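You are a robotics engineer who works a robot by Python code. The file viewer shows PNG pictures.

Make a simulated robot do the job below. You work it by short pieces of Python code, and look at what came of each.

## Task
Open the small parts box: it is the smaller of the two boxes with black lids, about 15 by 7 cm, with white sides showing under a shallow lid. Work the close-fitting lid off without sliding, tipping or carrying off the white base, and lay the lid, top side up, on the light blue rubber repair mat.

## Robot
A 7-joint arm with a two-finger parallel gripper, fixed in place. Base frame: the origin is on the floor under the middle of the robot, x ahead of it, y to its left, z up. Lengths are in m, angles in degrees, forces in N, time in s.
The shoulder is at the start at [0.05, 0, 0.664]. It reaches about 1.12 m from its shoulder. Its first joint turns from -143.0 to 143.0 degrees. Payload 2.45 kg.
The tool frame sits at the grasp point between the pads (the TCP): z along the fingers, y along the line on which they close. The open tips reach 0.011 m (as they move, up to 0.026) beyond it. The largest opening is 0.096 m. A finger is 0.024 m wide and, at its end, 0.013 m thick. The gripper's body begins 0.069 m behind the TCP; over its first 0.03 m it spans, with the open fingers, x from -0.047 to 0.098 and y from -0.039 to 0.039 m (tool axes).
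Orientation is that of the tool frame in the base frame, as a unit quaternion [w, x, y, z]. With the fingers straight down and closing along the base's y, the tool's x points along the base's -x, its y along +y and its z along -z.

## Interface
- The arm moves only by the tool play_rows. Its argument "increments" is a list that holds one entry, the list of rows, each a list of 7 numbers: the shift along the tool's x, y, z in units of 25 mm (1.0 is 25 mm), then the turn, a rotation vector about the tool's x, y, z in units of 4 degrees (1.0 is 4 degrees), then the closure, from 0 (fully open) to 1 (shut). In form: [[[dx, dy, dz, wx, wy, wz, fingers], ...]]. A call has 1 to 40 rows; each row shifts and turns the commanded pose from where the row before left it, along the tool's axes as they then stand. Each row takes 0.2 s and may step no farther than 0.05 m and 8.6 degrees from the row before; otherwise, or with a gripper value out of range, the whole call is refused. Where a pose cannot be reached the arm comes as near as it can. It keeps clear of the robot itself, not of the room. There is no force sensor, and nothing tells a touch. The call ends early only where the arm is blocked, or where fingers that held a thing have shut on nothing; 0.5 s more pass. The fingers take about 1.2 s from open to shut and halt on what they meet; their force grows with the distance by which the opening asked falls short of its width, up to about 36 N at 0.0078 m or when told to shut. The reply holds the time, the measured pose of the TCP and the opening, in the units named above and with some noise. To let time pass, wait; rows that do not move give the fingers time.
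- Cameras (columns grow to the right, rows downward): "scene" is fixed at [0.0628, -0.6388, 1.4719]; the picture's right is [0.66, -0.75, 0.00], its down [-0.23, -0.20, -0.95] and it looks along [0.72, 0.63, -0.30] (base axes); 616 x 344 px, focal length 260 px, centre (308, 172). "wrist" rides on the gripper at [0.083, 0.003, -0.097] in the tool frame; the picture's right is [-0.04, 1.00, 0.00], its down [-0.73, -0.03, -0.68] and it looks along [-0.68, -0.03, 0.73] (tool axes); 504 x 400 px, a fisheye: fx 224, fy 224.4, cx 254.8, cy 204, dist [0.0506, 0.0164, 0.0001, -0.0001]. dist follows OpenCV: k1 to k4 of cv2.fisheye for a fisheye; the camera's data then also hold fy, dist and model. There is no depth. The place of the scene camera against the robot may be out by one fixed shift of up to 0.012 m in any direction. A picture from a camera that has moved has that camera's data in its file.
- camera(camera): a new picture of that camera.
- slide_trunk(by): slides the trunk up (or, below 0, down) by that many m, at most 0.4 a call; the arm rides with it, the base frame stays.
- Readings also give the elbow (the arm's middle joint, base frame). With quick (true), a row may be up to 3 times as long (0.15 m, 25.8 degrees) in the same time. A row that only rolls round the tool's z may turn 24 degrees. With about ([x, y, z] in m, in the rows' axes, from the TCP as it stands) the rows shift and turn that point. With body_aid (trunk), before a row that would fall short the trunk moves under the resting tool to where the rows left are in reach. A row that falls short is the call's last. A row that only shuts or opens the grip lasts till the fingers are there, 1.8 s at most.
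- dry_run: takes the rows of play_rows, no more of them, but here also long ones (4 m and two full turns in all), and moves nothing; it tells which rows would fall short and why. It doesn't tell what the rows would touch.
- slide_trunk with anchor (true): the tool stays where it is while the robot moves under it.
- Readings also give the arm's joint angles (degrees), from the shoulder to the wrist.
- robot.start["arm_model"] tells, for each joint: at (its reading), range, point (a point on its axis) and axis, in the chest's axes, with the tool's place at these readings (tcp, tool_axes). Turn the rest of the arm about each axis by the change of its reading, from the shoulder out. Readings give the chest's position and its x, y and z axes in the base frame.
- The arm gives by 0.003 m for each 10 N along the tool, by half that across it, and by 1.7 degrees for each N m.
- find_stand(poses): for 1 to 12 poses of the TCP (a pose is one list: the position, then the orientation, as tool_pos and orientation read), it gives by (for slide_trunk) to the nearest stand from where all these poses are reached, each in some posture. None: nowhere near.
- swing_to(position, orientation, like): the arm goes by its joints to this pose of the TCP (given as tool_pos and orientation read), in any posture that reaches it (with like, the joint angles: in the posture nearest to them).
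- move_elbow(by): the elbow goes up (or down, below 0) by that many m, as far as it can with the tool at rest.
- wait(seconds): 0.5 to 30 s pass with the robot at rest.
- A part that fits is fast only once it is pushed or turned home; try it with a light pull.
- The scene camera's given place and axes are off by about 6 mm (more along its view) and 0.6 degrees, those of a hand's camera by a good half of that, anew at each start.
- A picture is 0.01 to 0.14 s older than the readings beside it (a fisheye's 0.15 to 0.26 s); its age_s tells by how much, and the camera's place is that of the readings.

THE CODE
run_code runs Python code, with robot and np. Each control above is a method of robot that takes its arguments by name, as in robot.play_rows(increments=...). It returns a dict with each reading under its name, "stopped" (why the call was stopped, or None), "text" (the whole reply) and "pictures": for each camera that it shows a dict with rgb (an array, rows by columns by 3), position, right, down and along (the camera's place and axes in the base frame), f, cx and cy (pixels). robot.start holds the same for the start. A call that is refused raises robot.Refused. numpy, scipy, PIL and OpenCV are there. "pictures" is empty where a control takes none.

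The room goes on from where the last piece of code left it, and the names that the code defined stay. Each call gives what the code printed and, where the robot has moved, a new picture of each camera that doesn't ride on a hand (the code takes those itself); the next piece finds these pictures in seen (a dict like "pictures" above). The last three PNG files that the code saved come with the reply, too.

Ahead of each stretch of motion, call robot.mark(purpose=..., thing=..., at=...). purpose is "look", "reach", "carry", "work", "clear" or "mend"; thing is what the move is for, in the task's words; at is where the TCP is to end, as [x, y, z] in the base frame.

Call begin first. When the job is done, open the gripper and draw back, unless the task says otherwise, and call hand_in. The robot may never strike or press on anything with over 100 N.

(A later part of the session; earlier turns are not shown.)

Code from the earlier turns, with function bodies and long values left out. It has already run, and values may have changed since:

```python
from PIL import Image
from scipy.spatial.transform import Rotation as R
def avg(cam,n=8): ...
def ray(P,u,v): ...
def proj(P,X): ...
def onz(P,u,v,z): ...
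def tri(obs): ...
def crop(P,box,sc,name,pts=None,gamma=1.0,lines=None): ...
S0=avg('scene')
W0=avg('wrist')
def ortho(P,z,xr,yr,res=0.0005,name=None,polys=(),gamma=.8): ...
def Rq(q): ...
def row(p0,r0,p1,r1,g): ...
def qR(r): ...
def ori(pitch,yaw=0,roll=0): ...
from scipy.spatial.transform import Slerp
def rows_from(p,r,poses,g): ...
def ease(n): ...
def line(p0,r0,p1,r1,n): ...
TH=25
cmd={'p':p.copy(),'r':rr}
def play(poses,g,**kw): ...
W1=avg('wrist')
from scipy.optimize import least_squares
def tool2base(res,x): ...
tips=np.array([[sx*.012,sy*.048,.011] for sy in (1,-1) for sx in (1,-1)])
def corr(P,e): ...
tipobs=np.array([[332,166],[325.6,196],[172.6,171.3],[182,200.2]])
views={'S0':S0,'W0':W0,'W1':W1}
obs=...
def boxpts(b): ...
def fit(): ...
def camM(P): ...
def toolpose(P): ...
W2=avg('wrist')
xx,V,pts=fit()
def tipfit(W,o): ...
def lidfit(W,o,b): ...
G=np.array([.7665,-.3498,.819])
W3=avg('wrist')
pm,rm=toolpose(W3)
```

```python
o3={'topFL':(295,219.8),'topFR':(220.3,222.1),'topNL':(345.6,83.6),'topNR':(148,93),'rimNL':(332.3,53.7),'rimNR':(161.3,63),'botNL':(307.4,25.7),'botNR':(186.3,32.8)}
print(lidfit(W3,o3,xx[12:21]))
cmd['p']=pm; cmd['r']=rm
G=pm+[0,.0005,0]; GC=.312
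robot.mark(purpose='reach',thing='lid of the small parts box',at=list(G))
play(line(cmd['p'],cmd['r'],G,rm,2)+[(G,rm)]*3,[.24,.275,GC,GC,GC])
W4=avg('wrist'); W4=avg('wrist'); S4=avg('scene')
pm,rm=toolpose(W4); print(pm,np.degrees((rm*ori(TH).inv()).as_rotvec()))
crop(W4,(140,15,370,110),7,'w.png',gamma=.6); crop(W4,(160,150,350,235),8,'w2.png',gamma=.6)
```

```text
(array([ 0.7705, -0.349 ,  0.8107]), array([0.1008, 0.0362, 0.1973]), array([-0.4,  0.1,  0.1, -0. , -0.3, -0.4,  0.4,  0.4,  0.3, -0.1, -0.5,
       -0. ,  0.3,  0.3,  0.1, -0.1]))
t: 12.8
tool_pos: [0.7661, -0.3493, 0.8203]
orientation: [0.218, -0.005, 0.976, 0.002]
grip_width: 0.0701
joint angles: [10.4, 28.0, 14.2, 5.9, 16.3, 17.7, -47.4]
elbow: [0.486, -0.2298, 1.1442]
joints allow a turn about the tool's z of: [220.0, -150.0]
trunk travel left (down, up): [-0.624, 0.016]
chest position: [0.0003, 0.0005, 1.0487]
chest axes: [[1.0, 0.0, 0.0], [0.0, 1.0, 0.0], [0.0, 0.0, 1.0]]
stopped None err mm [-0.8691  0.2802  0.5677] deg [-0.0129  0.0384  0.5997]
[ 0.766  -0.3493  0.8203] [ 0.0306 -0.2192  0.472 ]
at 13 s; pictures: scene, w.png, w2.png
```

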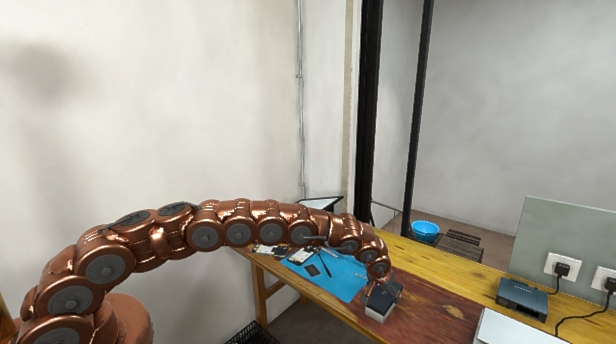

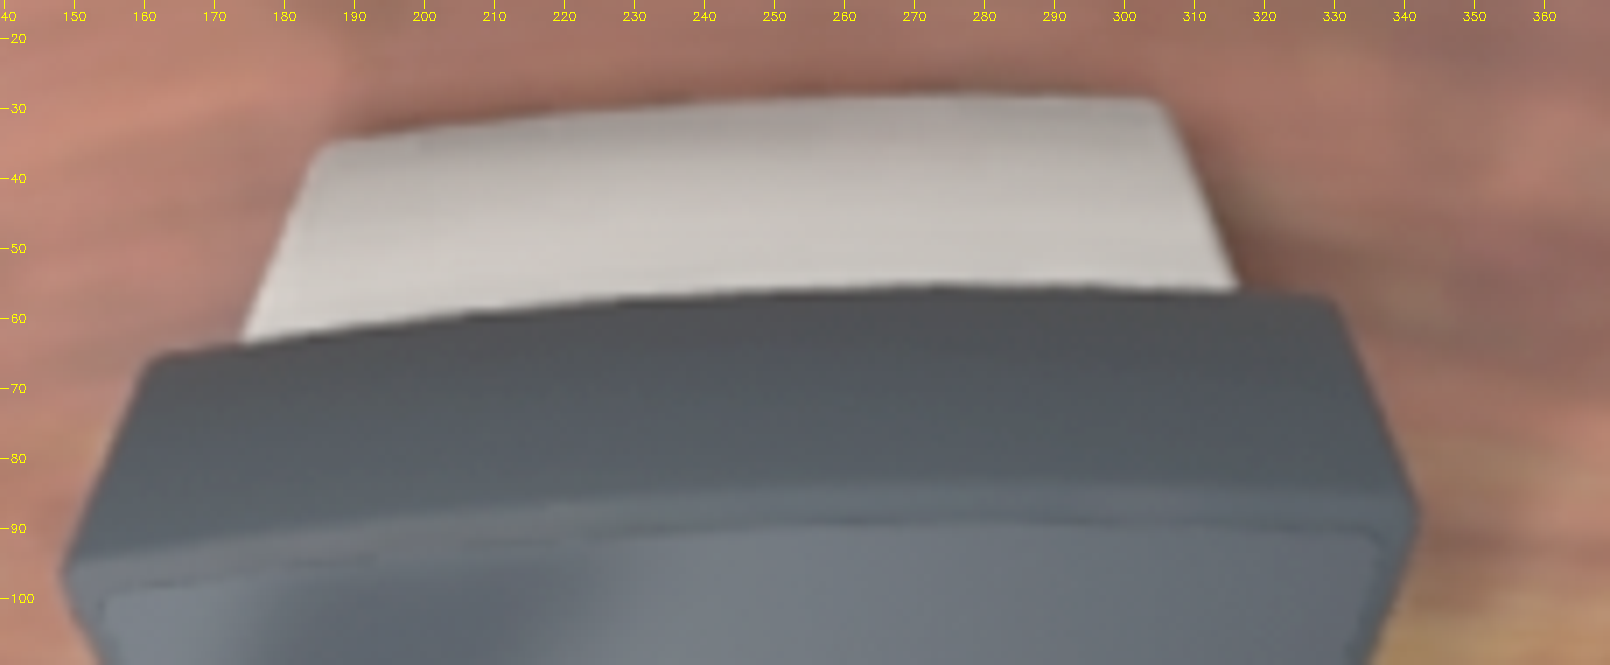

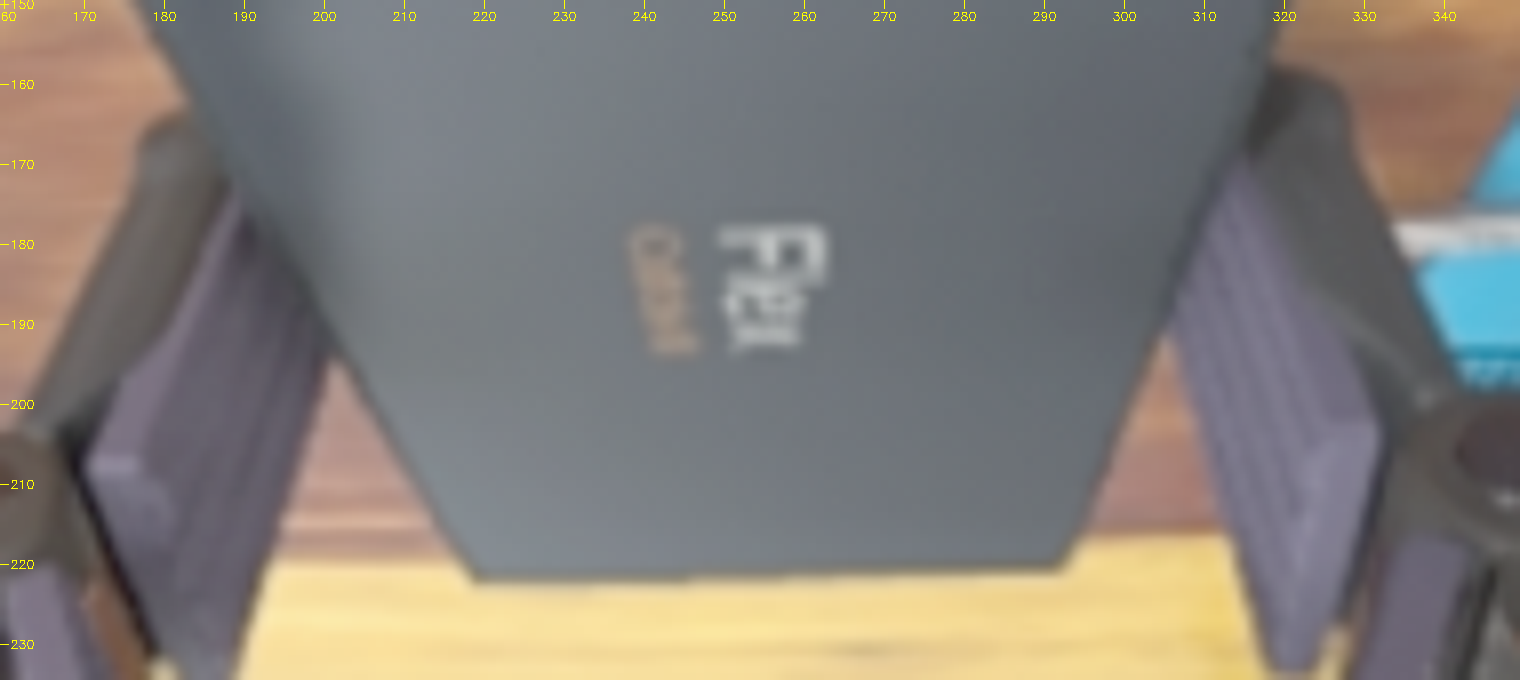

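```python
PG=pm.copy(); RG=rm
cmd['p']=pm; cmd['r']=rm
robot.mark(purpose='work',thing='lid of the small parts box',at=list(pm+[0,0,.006]))
play([(pm+[0,0,.006*i/10],rm) for i in range(1,11)],GC)
W5a=robot.camera(camera='wrist')['pictures']['wrist']
W5=avg('wrist'); W5=avg('wrist'); S5=avg('scene')
pm,rm=toolpose(W5); print(pm,np.degrees((rm*ori(TH).inv()).as_rotvec()))
def side(Ps,box,sc,name,gamma=.7,ax=1):
    ims=[]
    for P in Ps: crop(P,box,sc,'/tmp/t.png',gamma=gamma); ims.append(np.array(Image.open('/tmp/t.png')))
    Image.fromarray(np.concatenate(ims,ax)).save(name)
side([W4,W5a,W5],(120,0,390,110),4,'w.png',ax=0); side([S4,S5],(350,280,410,335),12,'s.png')
crop(W5,(0,0,504,400),2,'w2.png')
```

```text
t: 14.9
tool_pos: [0.7654, -0.3501, 0.8251]
orientation: [0.219, -0.004, 0.976, 0.001]
grip_width: 0.0701
joint angles: [10.4, 27.8, 14.2, 5.9, 15.9, 17.8, -47.1]
elbow: [0.4878, -0.2288, 1.1483]
joints allow a turn about the tool's z of: [220.0, -150.0]
trunk travel left (down, up): [-0.624, 0.016]
chest position: [0.0003, 0.0005, 1.0487]
chest axes: [[1.0, 0.0, 0.0], [0.0, 1.0, 0.0], [0.0, 0.0, 1.0]]
stopped None err mm [-0.5926 -0.7947 -1.2341] deg [-0.0176 -0.0746  0.0001]
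[ 0.7676 -0.3484  0.8252] [ 0.1009 -0.2735  0.3241]
at 15 s; pictures: scene, t.png, s.png, w2.png
```

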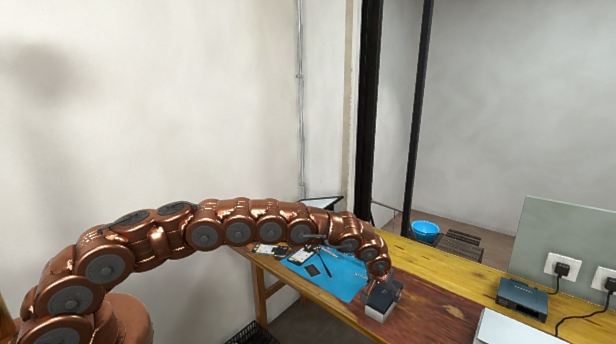

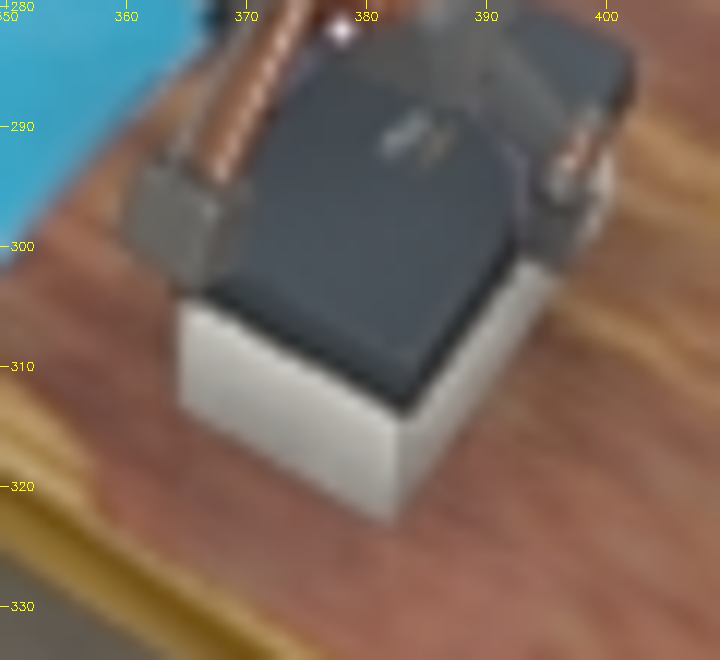

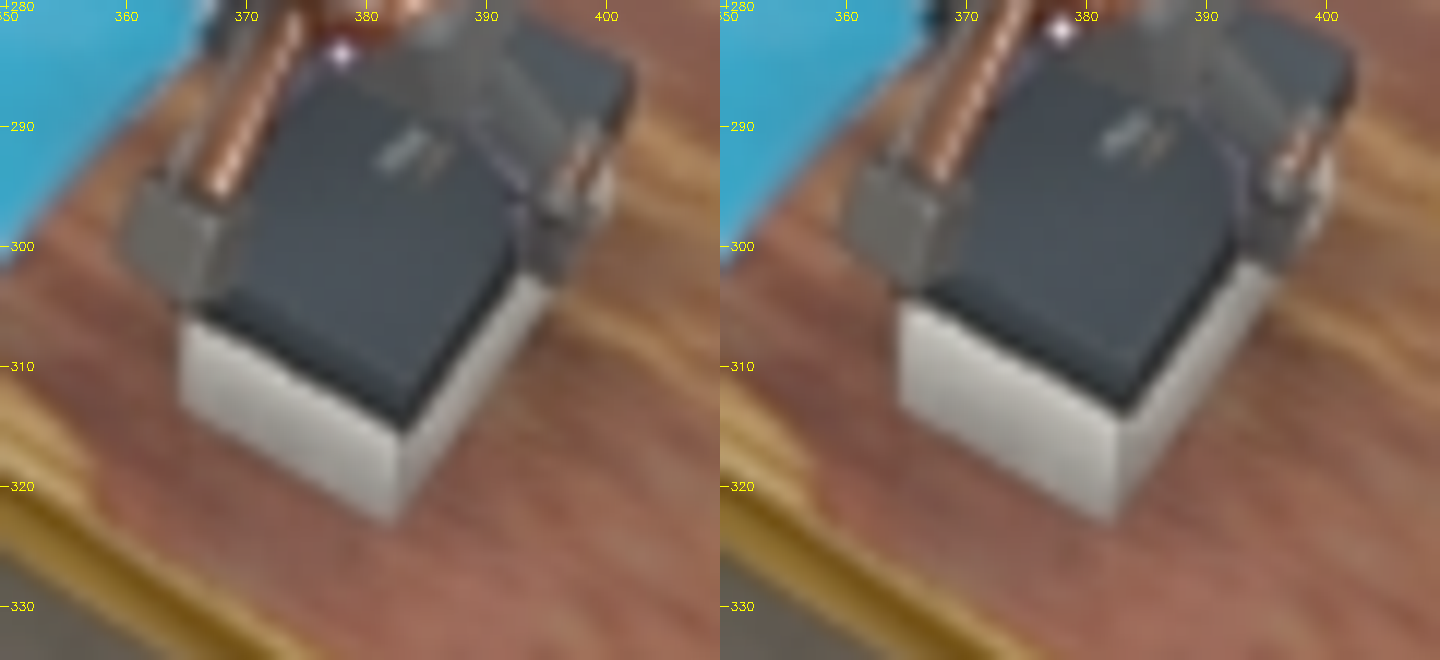

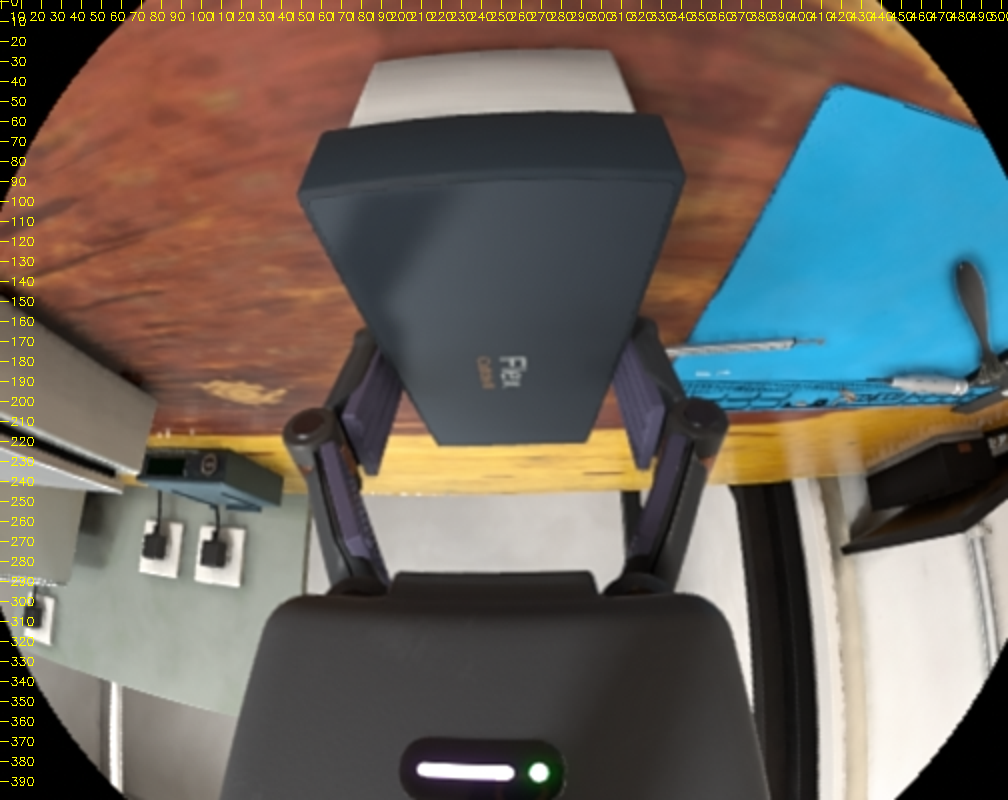

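```python
import io
def side(Ps,box,sc,name,gamma=.7,ax=1):
    ims=[]
    for P in Ps: crop(P,box,sc,'/tmp/t.bmp',gamma=gamma); ims.append(np.array(Image.open('/tmp/t.bmp')))
    Image.fromarray(np.concatenate(ims,ax)).save(name)
p0=cmd['p'].copy()
robot.mark(purpose='work',thing='lid of the small parts box',at=list(p0+[0,0,.009]))
play([(p0+[0,0,.009*i/14],cmd['r']) for i in range(1,15)],GC)
W6=avg('wrist'); W6=avg('wrist'); S6=avg('scene')
pm,rm=toolpose(W6); print(pm,np.degrees((rm*ori(TH).inv()).as_rotvec()))
side([W4,W5,W6],(120,0,390,110),4,'w.png',ax=0); side([S4,S6],(350,280,410,335),12,'s.png')
```

```text
t: 18.0
tool_pos: [0.7661, -0.3492, 0.8338]
orientation: [0.218, -0.004, 0.976, 0.002]
grip_width: 0.0701
joint angles: [10.3, 27.4, 14.3, 6.1, 15.1, 17.9, -46.8]
elbow: [0.4834, -0.2277, 1.1543]
joints allow a turn about the tool's z of: [220.0, -150.0]
trunk travel left (down, up): [-0.624, 0.016]
chest position: [0.0004, 0.0004, 1.0487]
chest axes: [[1.0, 0.0, -0.0001], [0.0, 1.0, 0.0001], [0.0001, -0.0001, 1.0]]
stopped None err mm [ 0.1074  0.1053 -1.5341] deg [0.0937 0.0376 0.0253]
[ 0.7655 -0.3484  0.8345] [ 0.034  -0.1433  0.4895]
at 18 s; pictures: scene, w.png, s.png
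```

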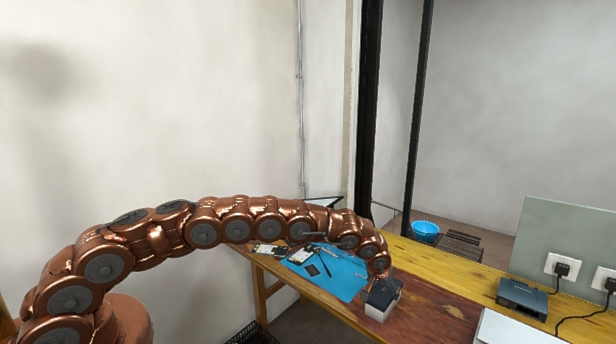

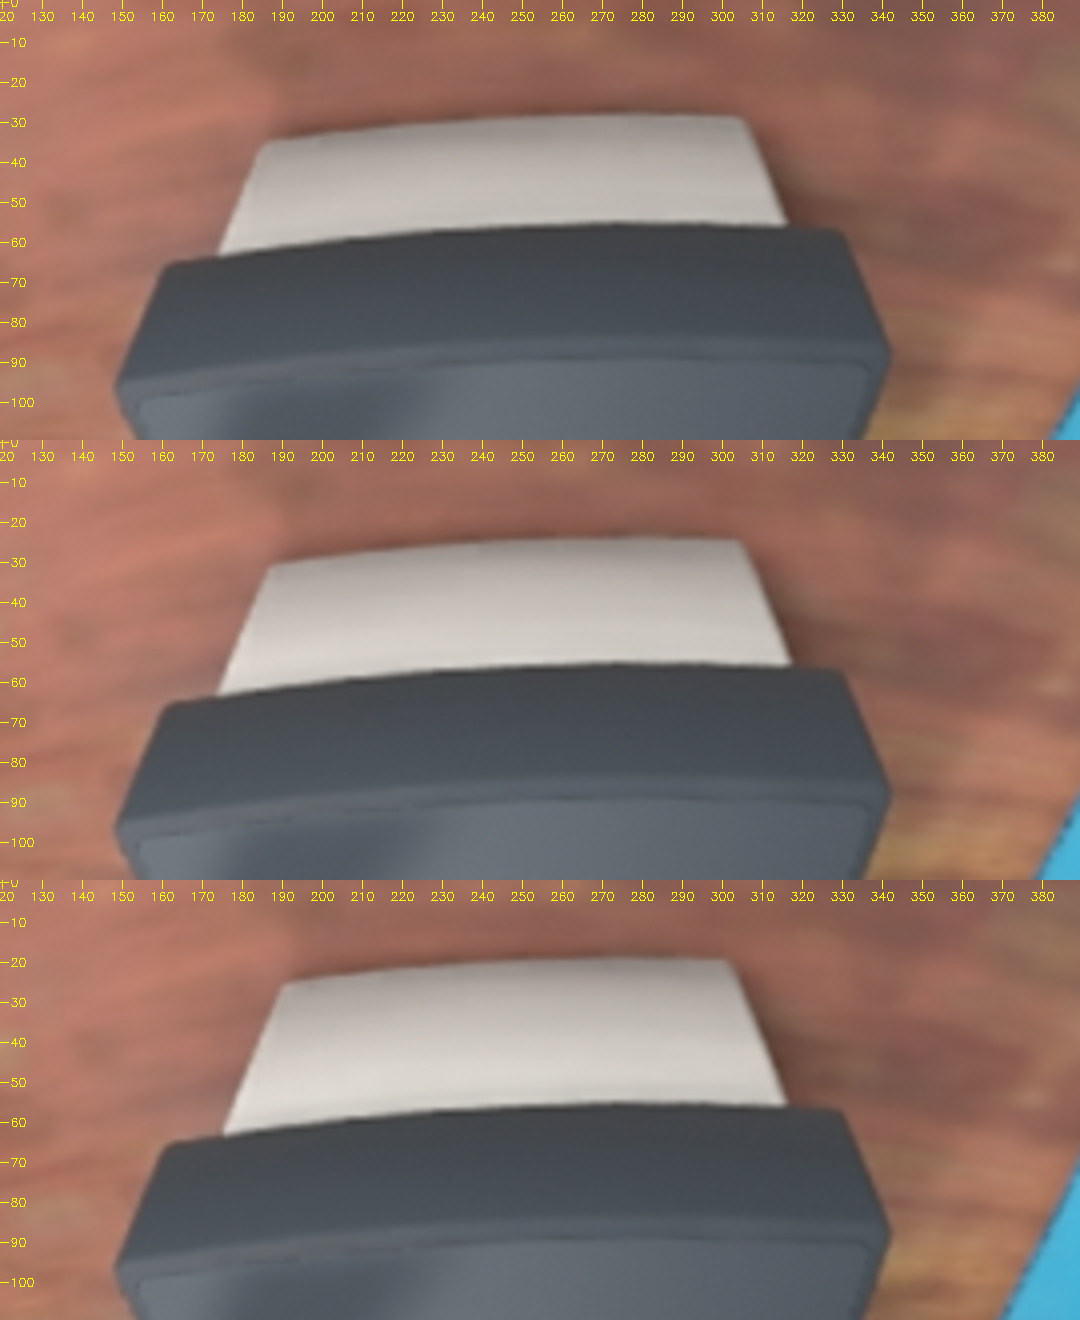

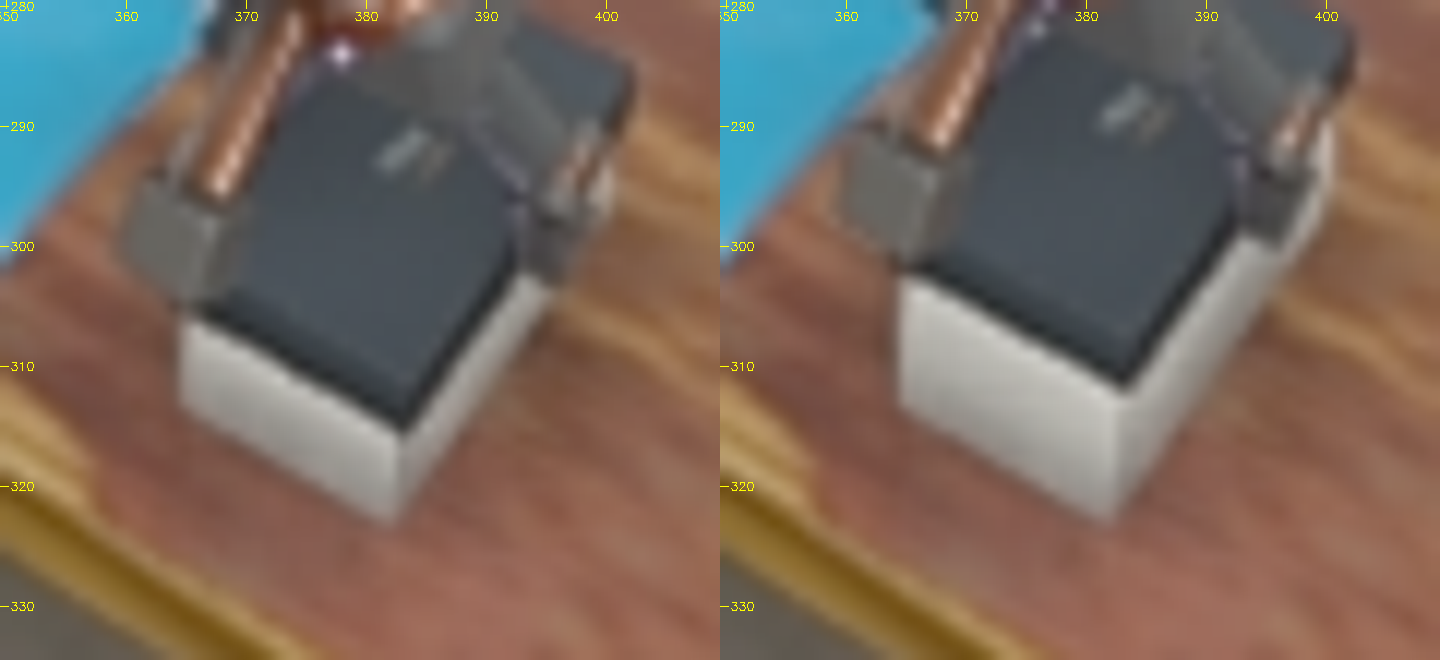

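```python
p0=cmd['p'].copy()
dz=np.cumsum([.7]*8+[1,1.5,2.5,4,5,4,2])/1000
robot.mark(purpose='work',thing='lid of the small parts box',at=list(p0+[0,0,dz[-1]]))
play([(p0+[0,0,d],cmd['r']) for d in dz],GC)
W7=avg('wrist'); W7=avg('wrist'); S7=avg('scene')
pm,rm=toolpose(W7); print(pm,np.degrees((rm*ori(TH).inv()).as_rotvec()))
crop(W7,(0,0,504,400),3,'w.png'); side([S0,S7],(350,270,410,335),12,'s.png')
```

```text
t: 21.3
tool_pos: [0.7656, -0.3478, 0.8594]
orientation: [0.218, -0.004, 0.976, 0.002]
grip_width: 0.0701
joint angles: [10.1, 26.5, 14.4, 6.2, 13.2, 18.5, -45.6]
elbow: [0.4815, -0.2299, 1.1811]
joints allow a turn about the tool's z of: [220.0, -150.0]
trunk travel left (down, up): [-0.624, 0.016]
chest position: [0.0004, 0.0004, 1.0487]
chest axes: [[1.0, 0.0, -0.0001], [0.0, 1.0, 0.0001], [0.0001, -0.0001, 1.0]]
stopped None err mm [-0.3926  1.5053 -1.5341] deg [0.0937 0.0376 0.0253]
[ 0.768  -0.3492  0.8596] [ 0.0585 -0.132   0.4877]
at 21 s; pictures: scene, w.png, s.png
```

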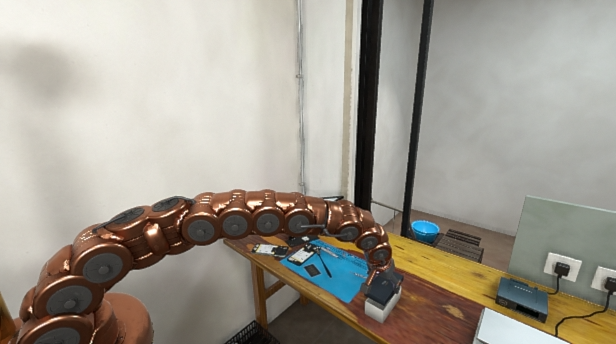

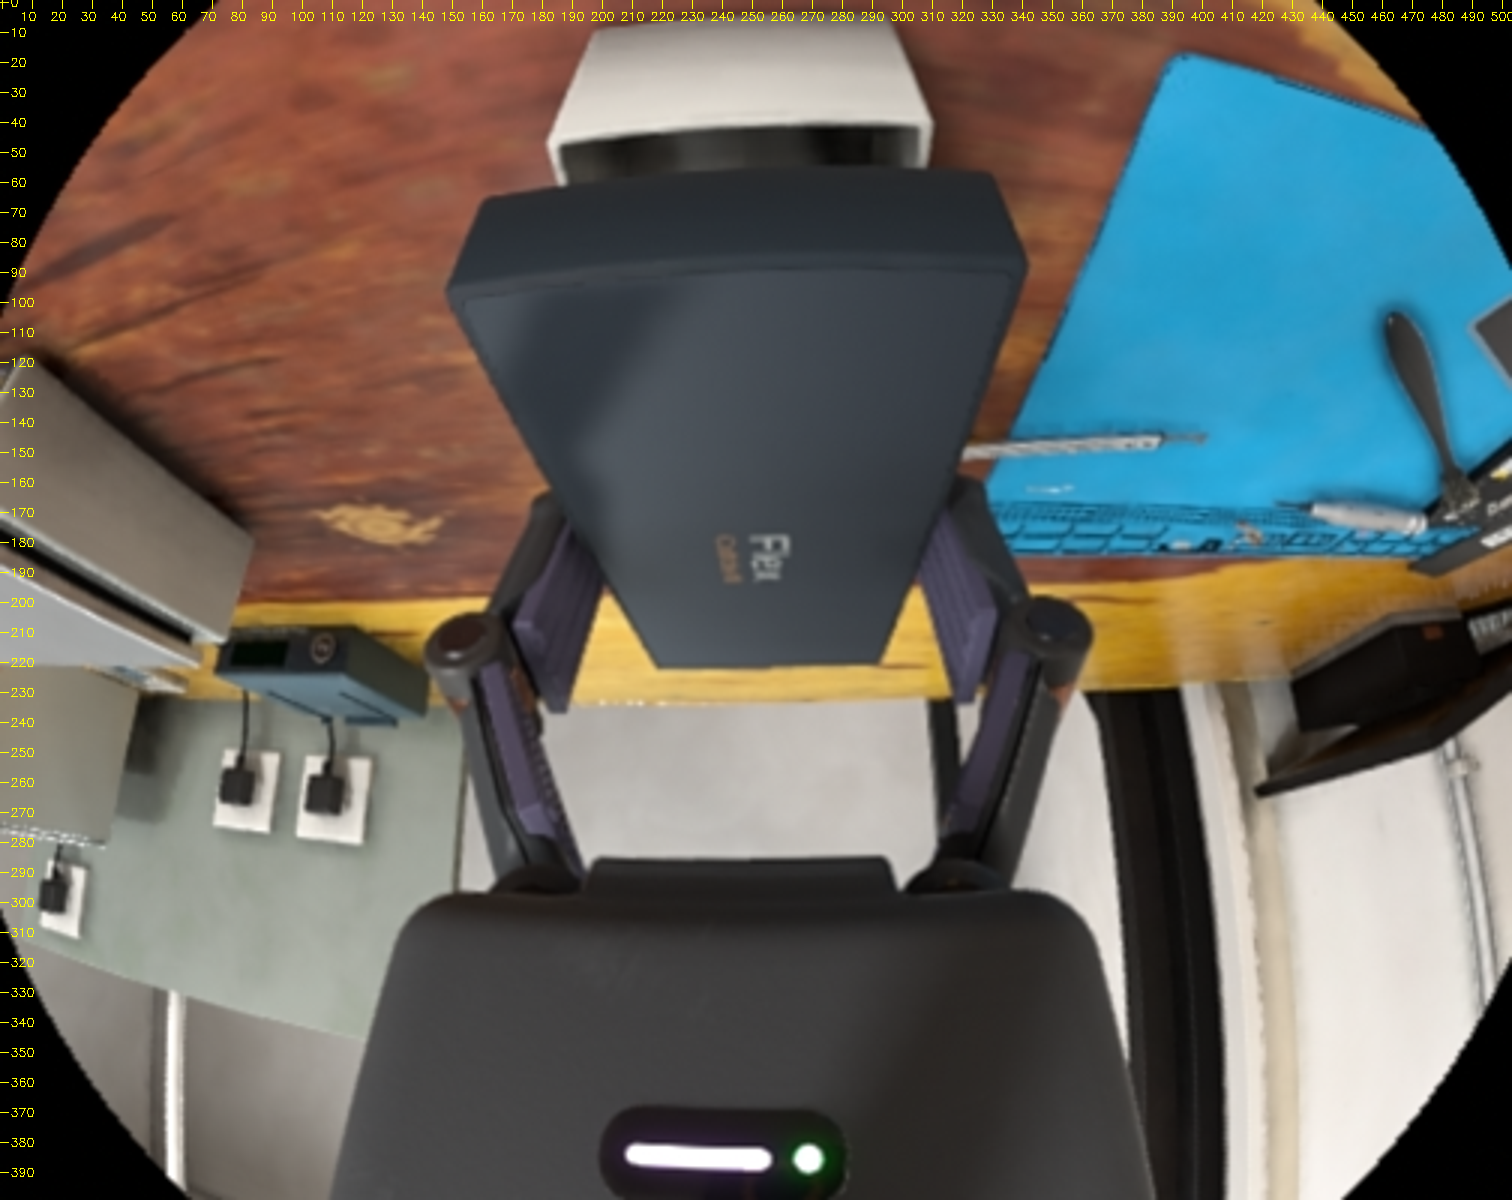

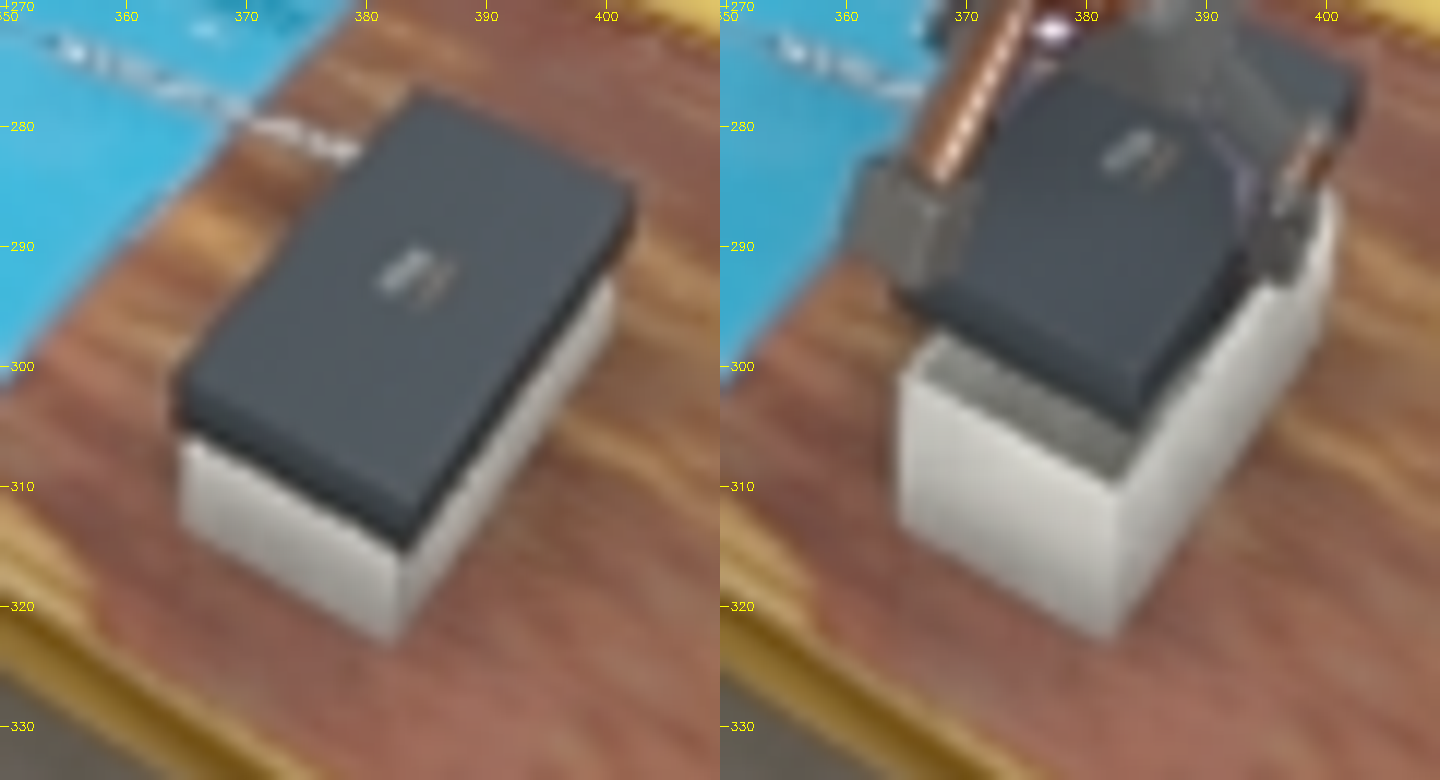

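```python
crop(W7,(370,5,504,195),7,'w.png',gamma=.8); crop(W7,(140,0,370,110),7,'w2.png',gamma=.6); crop(W7,(160,150,350,235),8,'w3.png',gamma=.6)
```

```text
at 21 s; pictures: w.png, w2.png, w3.png
```

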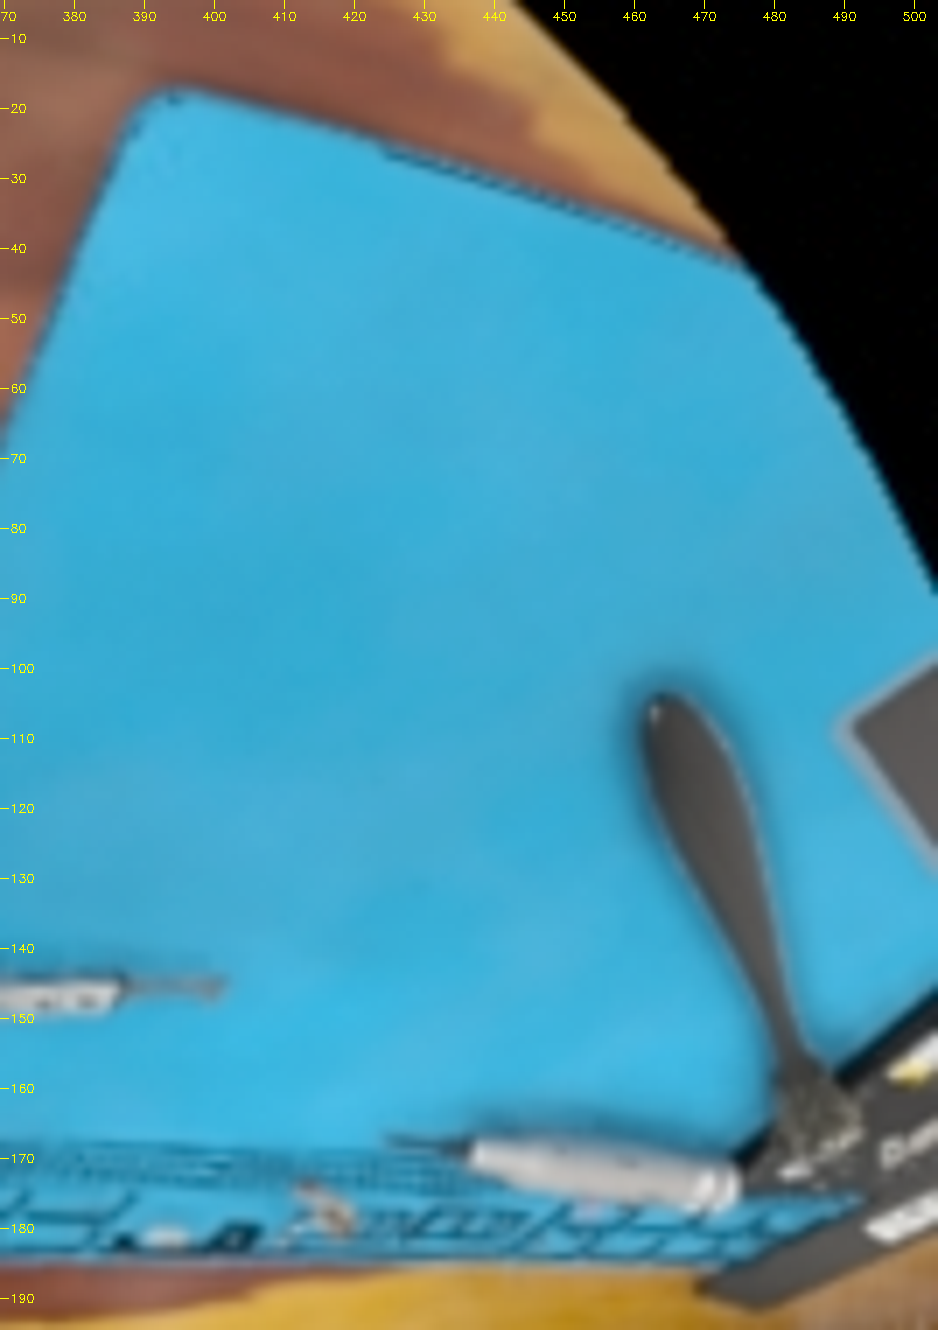

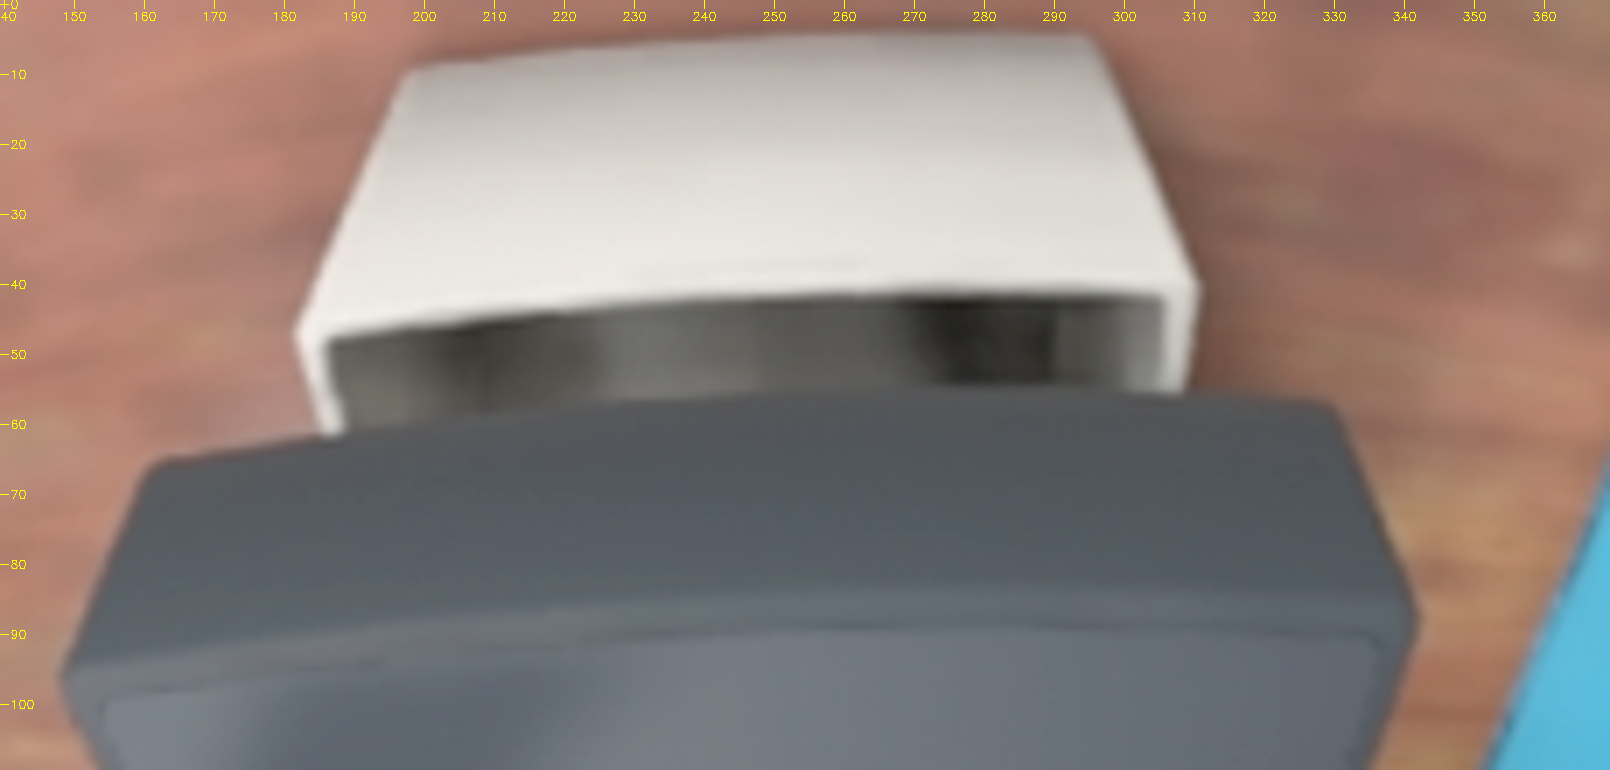

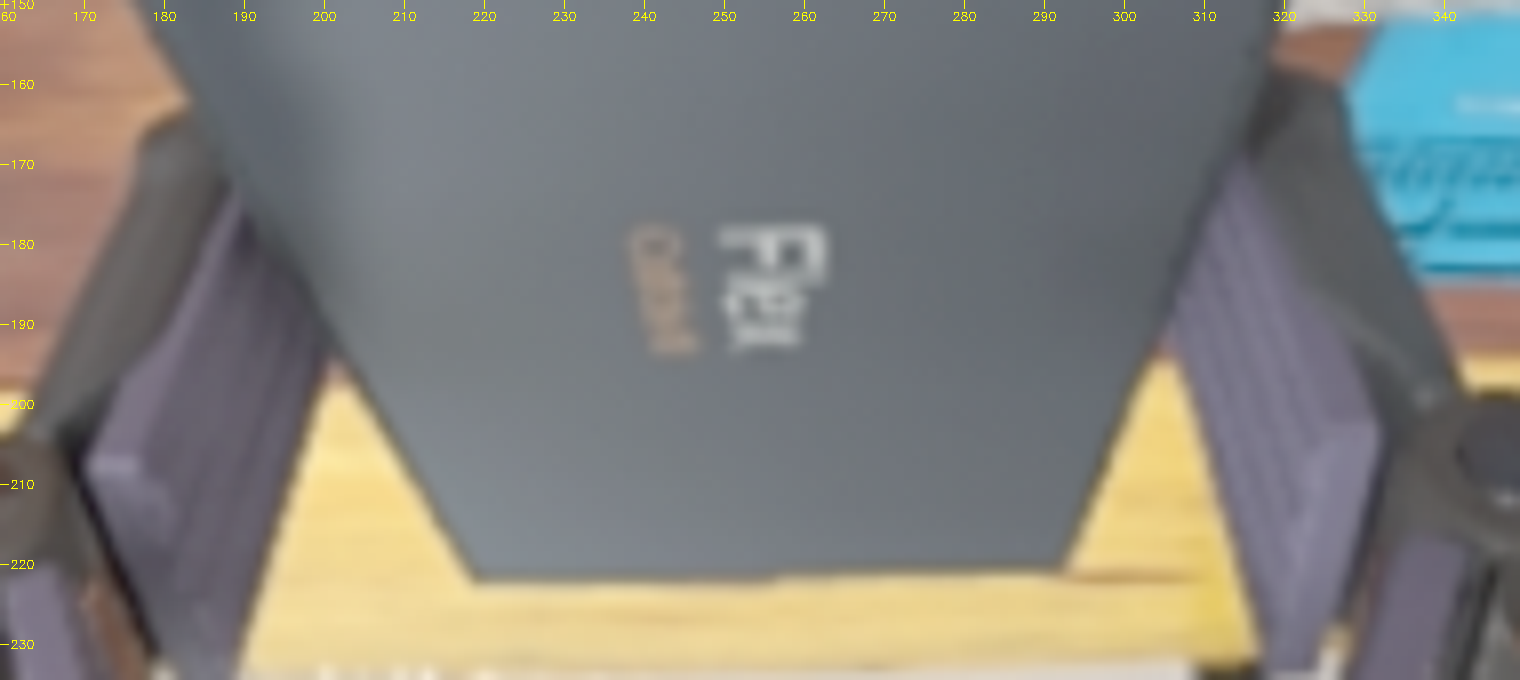

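```python
views['W7']=W7; views['W3']=W3
for k,uv in o3.items(): obs[k]['W3']=uv
for k,uv in {'matNR':(390,14.7),'brush':(463.5,103.5),'drvtip':(401.7,145.5),'drvneck':(386.7,145.8),'cardB':(490.3,108.7)}.items(): obs[k]['W7']=uv
obs['pentip']={'W1':(410,163.2),'W2':(440,193.5),'W7':(424.3,167.4)}
def fit():
    free=[k for k in obs if k[:3] not in('top','rim','bot')]
    X0=[tri([(views[v],*uv) for v,uv in obs[k].items()])[0] for k in free]
    wv=[v for v in views if v[0]=='W']
    x0=np.r_[np.zeros(12),[.783,-.356,0,.154,.07,.804,.787,.751,.003],np.zeros(6*len(wv)),np.ravel(X0)]
    def un(x):
        V={v:corr(P,x[:6] if v[0]=='W' else x[6:12]) for v,P in views.items()}
        for i,v in enumerate(wv): V[v]=corr(V[v],x[21+6*i:27+6*i])
        pts=boxpts(x[12:21]); pts.update(dict(zip(free,x[21+6*len(wv):].reshape(-1,3)))); return V,pts
    def f(x):
        V,pts=un(x); r=[]
        for k,o in obs.items():
            for v,uv in o.items(): r+=list((proj(V[v],pts[k])-uv)/.45)
        r+=list(((proj(corr(W0,x[:6]),tool2base(robot.start,tips))-tipobs)/[.5,1.]).ravel())
        r+=list(x[:3]/.003)+list(x[3:6]/.006)+list(x[6:9]/.009)+list(x[9:12]/.01)+[(x[16]-.0700)/.0004]
        r+=list(x[21:21+6*len(wv)]/np.tile([.001]*3+[.002]*3,len(wv)))
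        return np.array(r)
    s=least_squares(f,x0,loss='soft_l1',x_scale=.001); sd=np.sqrt(np.diag(np.linalg.inv(s.jac.T@s.jac)))
    print('rms',np.sqrt(np.mean(s.fun**2))); print('wrist',s.x[:6],'scene',s.x[6:12]); print('box',s.x[12:21],sd[12:21]); print(s.x[21:21+6*len(wv)].reshape(-1,6))
    V,pts=un(s.x)
    for k in free: print(k,pts[k])
    return s.x,V,pts
xx,V,pts=fit()
o7={'topFL':(292.5,220.8),'topFR':(218.5,222.4),'topNL':(342.6,86.8),'topNR':(147.6,95.5),'rimNL':(330,57),'rimNR':(160.6,65.7)}
lc,lr,e=lidfit(W7,o7,xx[12:21]); print(lc,lr,e)
pm,rm=toolpose(W7)
LT=rm.inv().apply(lc-pm); LR=rm.inv()*R.from_rotvec(np.radians(lr)); print('lid top centre rel',lc-pm)
zb=pts['brush'][2]
bedge=np.array([onz(V['W7'],u,v,zb) for u,v in [(463.5,103.5),(461.3,106),(460.8,110),(461.8,117),(464.5,124),(469,132),(474,140),(479,151)]]); print(bedge)
L,Wd=xx[15],xx[16]+.001
def sdist(q,c,yaw,hl,hw,off=(0,0)):
    d=np.array([np.cos(yaw),np.sin(yaw)]);n=np.array([-d[1],d[0]]); u=np.abs((q[...,:2]-c)@d-off[0])-hl; v=np.abs((q[...,:2]-c)@n-off[1])-hw
    return np.hypot(np.maximum(u,0),np.maximum(v,0))+np.minimum(np.maximum(u,v),0)
def rect(c,yaw,hl,hw,off=(0,0)):
    d=np.array([np.cos(yaw),np.sin(yaw)]);n=np.array([-d[1],d[0]]); return np.array([c+d*(off[0]+a*hl)+n*(off[1]+b*hw) for a,b in [(1,1),(1,-1),(-1,-1),(-1,1)]])
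dd=pts['drvneck']-pts['drvtip']; drv=np.array([pts['drvtip']+np.array([.14,-1,0])*s-[.001 if s<.02 else .004,0,0] for s in np.arange(0,.1,.005)])
for yd in [35,40,45,50,55,60]:
    y=np.radians(yd); best=None
    for cx in np.arange(.76,.82,.001):
        for cy in np.arange(-.2,-.15,.001):
            c=np.array([cx,cy]); rc=rect(c,y,L/2,Wd/2)
            m=[sdist(bedge,c,y,L/2,Wd/2).min(),sdist(drv,c,y,L/2,Wd/2).min(),(rc-pts['matNR'][:2]).min()+.003,sdist(bedge,c,y,.009,.011,(-.003,Wd/2+.011)).min()]
            if best is None or min(m)>best[0]: best=(min(m),c,np.array(m))
    print(yd,best)
```

```text
rms 0.6186106899667433
wrist [ 0.001   0.002  -0.0008  0.0048  0.0019 -0.0009] scene [-0.0032  0.0033  0.0071  0.0006 -0.0017  0.0085]
box [ 0.7743 -0.3501  0.005   0.1493  0.0696  0.8092  0.7896  0.7554  0.0038] [0.0014 0.0006 0.0035 0.0012 0.0005 0.001  0.0011 0.0013 0.0001]
[[ 0.0001  0.0006 -0.0003 -0.0014  0.0003 -0.0014]
 [ 0.0004  0.0007 -0.0023  0.0006  0.0005  0.0039]
 [-0.0002 -0.0009  0.0006  0.0013 -0.0004  0.0001]
 [ 0.0004 -0.0012 -0.0006  0.0006  0.0001 -0.0006]
 [-0.001   0.0003  0.002  -0.0005 -0.0004 -0.0002]]
matNR [ 0.701  -0.2532  0.757 ]
matFR [ 0.952 -0.255  0.761]
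cardA [ 0.7195 -0.0702  0.7592]
cardB [ 0.7632 -0.0856  0.7589]
cardC [ 0.7894 -0.0189  0.7583]
cardD [ 0.7494 -0.0027  0.7557]
brush [ 0.7636 -0.1349  0.7619]
drvtip [ 0.8435 -0.1689  0.7608]
drvneck [ 0.8455 -0.19    0.7611]
pentip [ 0.881  -0.1076  0.7681]
[ 0.7747 -0.3495  0.8495] [0.1494 0.057  0.3423] [ 0.1 -0.1 -0.   0.2 -0.3  0.   0.3  0.2  0.2  0.1 -0.2 -0.4]
lid top centre rel [ 0.0067 -0.0002 -0.01  ]
[[ 0.7635 -0.1346  0.7619]
 [ 0.7673 -0.1347  0.7619]
 [ 0.7726 -0.1306  0.7619]
 [ 0.782  -0.1203  0.7619]
 [ 0.7917 -0.1063  0.7619]
 [ 0.8035 -0.0861  0.7619]
 [ 0.8166 -0.0621  0.7619]
 [ 0.8381 -0.0266  0.7619]]
35 (np.float64(0.00011937687297072785), array([ 0.78 , -0.169]), array([0.0001, 0.0005, 0.0006, 0.0002]))
40 (np.float64(0.0017962251824363007), array([ 0.781, -0.172]), array([0.0018, 0.0019, 0.0031, 0.0046]))
45 (np.float64(0.0027242226012673815), array([ 0.782, -0.175]), array([0.0027, 0.0032, 0.0034, 0.0095]))
50 (np.float64(0.003429859904541692), array([ 0.79 , -0.171]), array([0.0034, 0.0036, 0.0053, 0.0048]))
55 (np.float64(0.0032941178924828715), array([ 0.795, -0.169]), array([0.0033, 0.0036, 0.0058, 0.0041]))
60 (np.float64(0.002278385951033239), array([ 0.799, -0.169]), array([0.0023, 0.0023, 0.0049, 0.006 ]))
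at 21 s; pictures: none, as the robot has not moved
```

```python
YAW=50; CT=np.array([.7895,-.1716]); HL=xx[17]-xx[18]; ZM=.758
def tcp_for(c,yaw,zrim):
    r=R.from_euler('z',yaw,degrees=True)*LR.inv(); return np.r_[c,zrim+HL]-r.apply(LT),r
ph,rh=tcp_for(CT,YAW,ZM+.014); pf,rf=tcp_for(CT,YAW,ZM); print(ph,pf)
cmd['p']=np.array([.767,-.349,.8598]); cmd['r']=rm
n=18; t=np.arange(1,n+1)/n; sm=lambda t:np.clip(t,0,1)**2*(3-2*np.clip(t,0,1))
sl=Slerp([0,1],R.concatenate([rm,rh])); path=[]
for tt in t:
    s=sm(tt/.85); pp=cmd['p']+(ph-cmd['p'])*s; pp[2]=cmd['p'][2]+(ph[2]-cmd['p'][2])*sm((tt-.45)/.55); path.append((pp,sl(float(sm((tt-.05)/.8)))))
g=np.linspace(-1,1,9)
lidp=np.array([LT+LR.apply([a*L/2,b*Wd/2,-HL]) for a in g for b in g])
body=np.array([[.0255+a*.0725,b*.039,z] for a in g for b in g for z in(-.069,-.099)]+[[.083+a*.035,b*.022,-.105+c*.03] for a in g for b in g for c in g])
def dbox(X): 
    d=np.abs(X-[.7745,-.35,.781])-[.072,.032,.027]; return np.linalg.norm(np.maximum(d,0),axis=1).min()
print([(round(dbox(p+r.apply(lidp)),3),round(dbox(p+r.apply(body)),3)) for p,r in path+[(pf,rf)]])
up=pf+rf.apply([0,0,-.09])
print(robot.dry_run(increments=[rows_from(cmd['p'],cmd['r'],path+line(ph,rh,pf-[0,0,.003],rf,3)+line(pf,rf,up,rf,4),GC)])['text'])
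```

```text
[ 0.785  -0.1765  0.8016] [ 0.785  -0.1765  0.7876]
[(np.float64(0.022), np.float64(0.088)), (np.float64(0.022), np.float64(0.088)), (np.float64(0.022), np.float64(0.087)), (np.float64(0.022), np.float64(0.085)), (np.float64(0.022), np.float64(0.083)), (np.float64(0.022), np.float64(0.08)), (np.float64(0.022), np.float64(0.077)), (np.float64(0.022), np.float64(0.074)), (np.float64(0.025), np.float64(0.072)), (np.float64(0.031), np.float64(0.067)), (np.float64(0.039), np.float64(0.059)), (np.float64(0.048), np.float64(0.051)), (np.float64(0.057), np.float64(0.043)), (np.float64(0.063), np.float64(0.037)), (np.float64(0.066), np.float64(0.032)), (np.float64(0.067), np.float64(0.027)), (np.float64(0.067), np.float64(0.025)), (np.float64(0.067), np.float64(0.024)), (np.float64(0.067), np.float64(0.019))]
every row is in reach
at 21 s; pictures: scene
```

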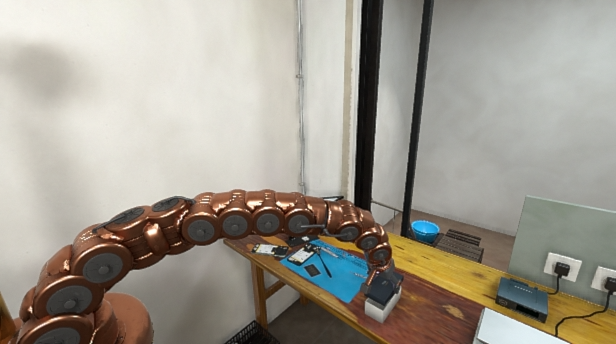

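```python
robot.mark(purpose='carry',thing='lid of the small parts box',at=list(pf))
play(path,GC)
W8=avg('wrist'); W8=avg('wrist'); S8=avg('scene')
pm,rm=toolpose(W8); print(pm,np.degrees((rm*rh.inv()).as_rotvec()))
C=corr(W8,xx[:6])
crop(W8,(0,0,504,400),3,'w.png',pts=[proj(C,pts[k]) for k in ['matNR','brush','drvtip','drvneck','cardA','cardB','cardC','matFR']]); crop(S8,(290,230,420,335),10,'s.png',gamma=.7)
```

```text
t: 25.4
tool_pos: [0.7831, -0.1765, 0.8034]
orientation: [0.2, -0.41, 0.885, 0.092]
grip_width: 0.0701
joint angles: [11.9, 28.7, 7.5, 5.5, 25.7, 22.6, -85.8]
elbow: [0.5207, -0.1823, 1.1336]
joints allow a turn about the tool's z of: [260.0, -100.0]
trunk travel left (down, up): [-0.624, 0.016]
chest position: [0.0003, 0.0005, 1.0487]
chest axes: [[1.0, 0.0, 0.0], [0.0, 1.0, 0.0], [0.0, 0.0, 1.0]]
stopped None err mm [-1.8974  0.0482  1.7772] deg [ 0.2071 -0.1412 -0.4458]
[ 0.7841 -0.1754  0.8028] [ 0.1405 -0.2106 -0.3975]
at 25 s; pictures: scene, w.png, s.png
```

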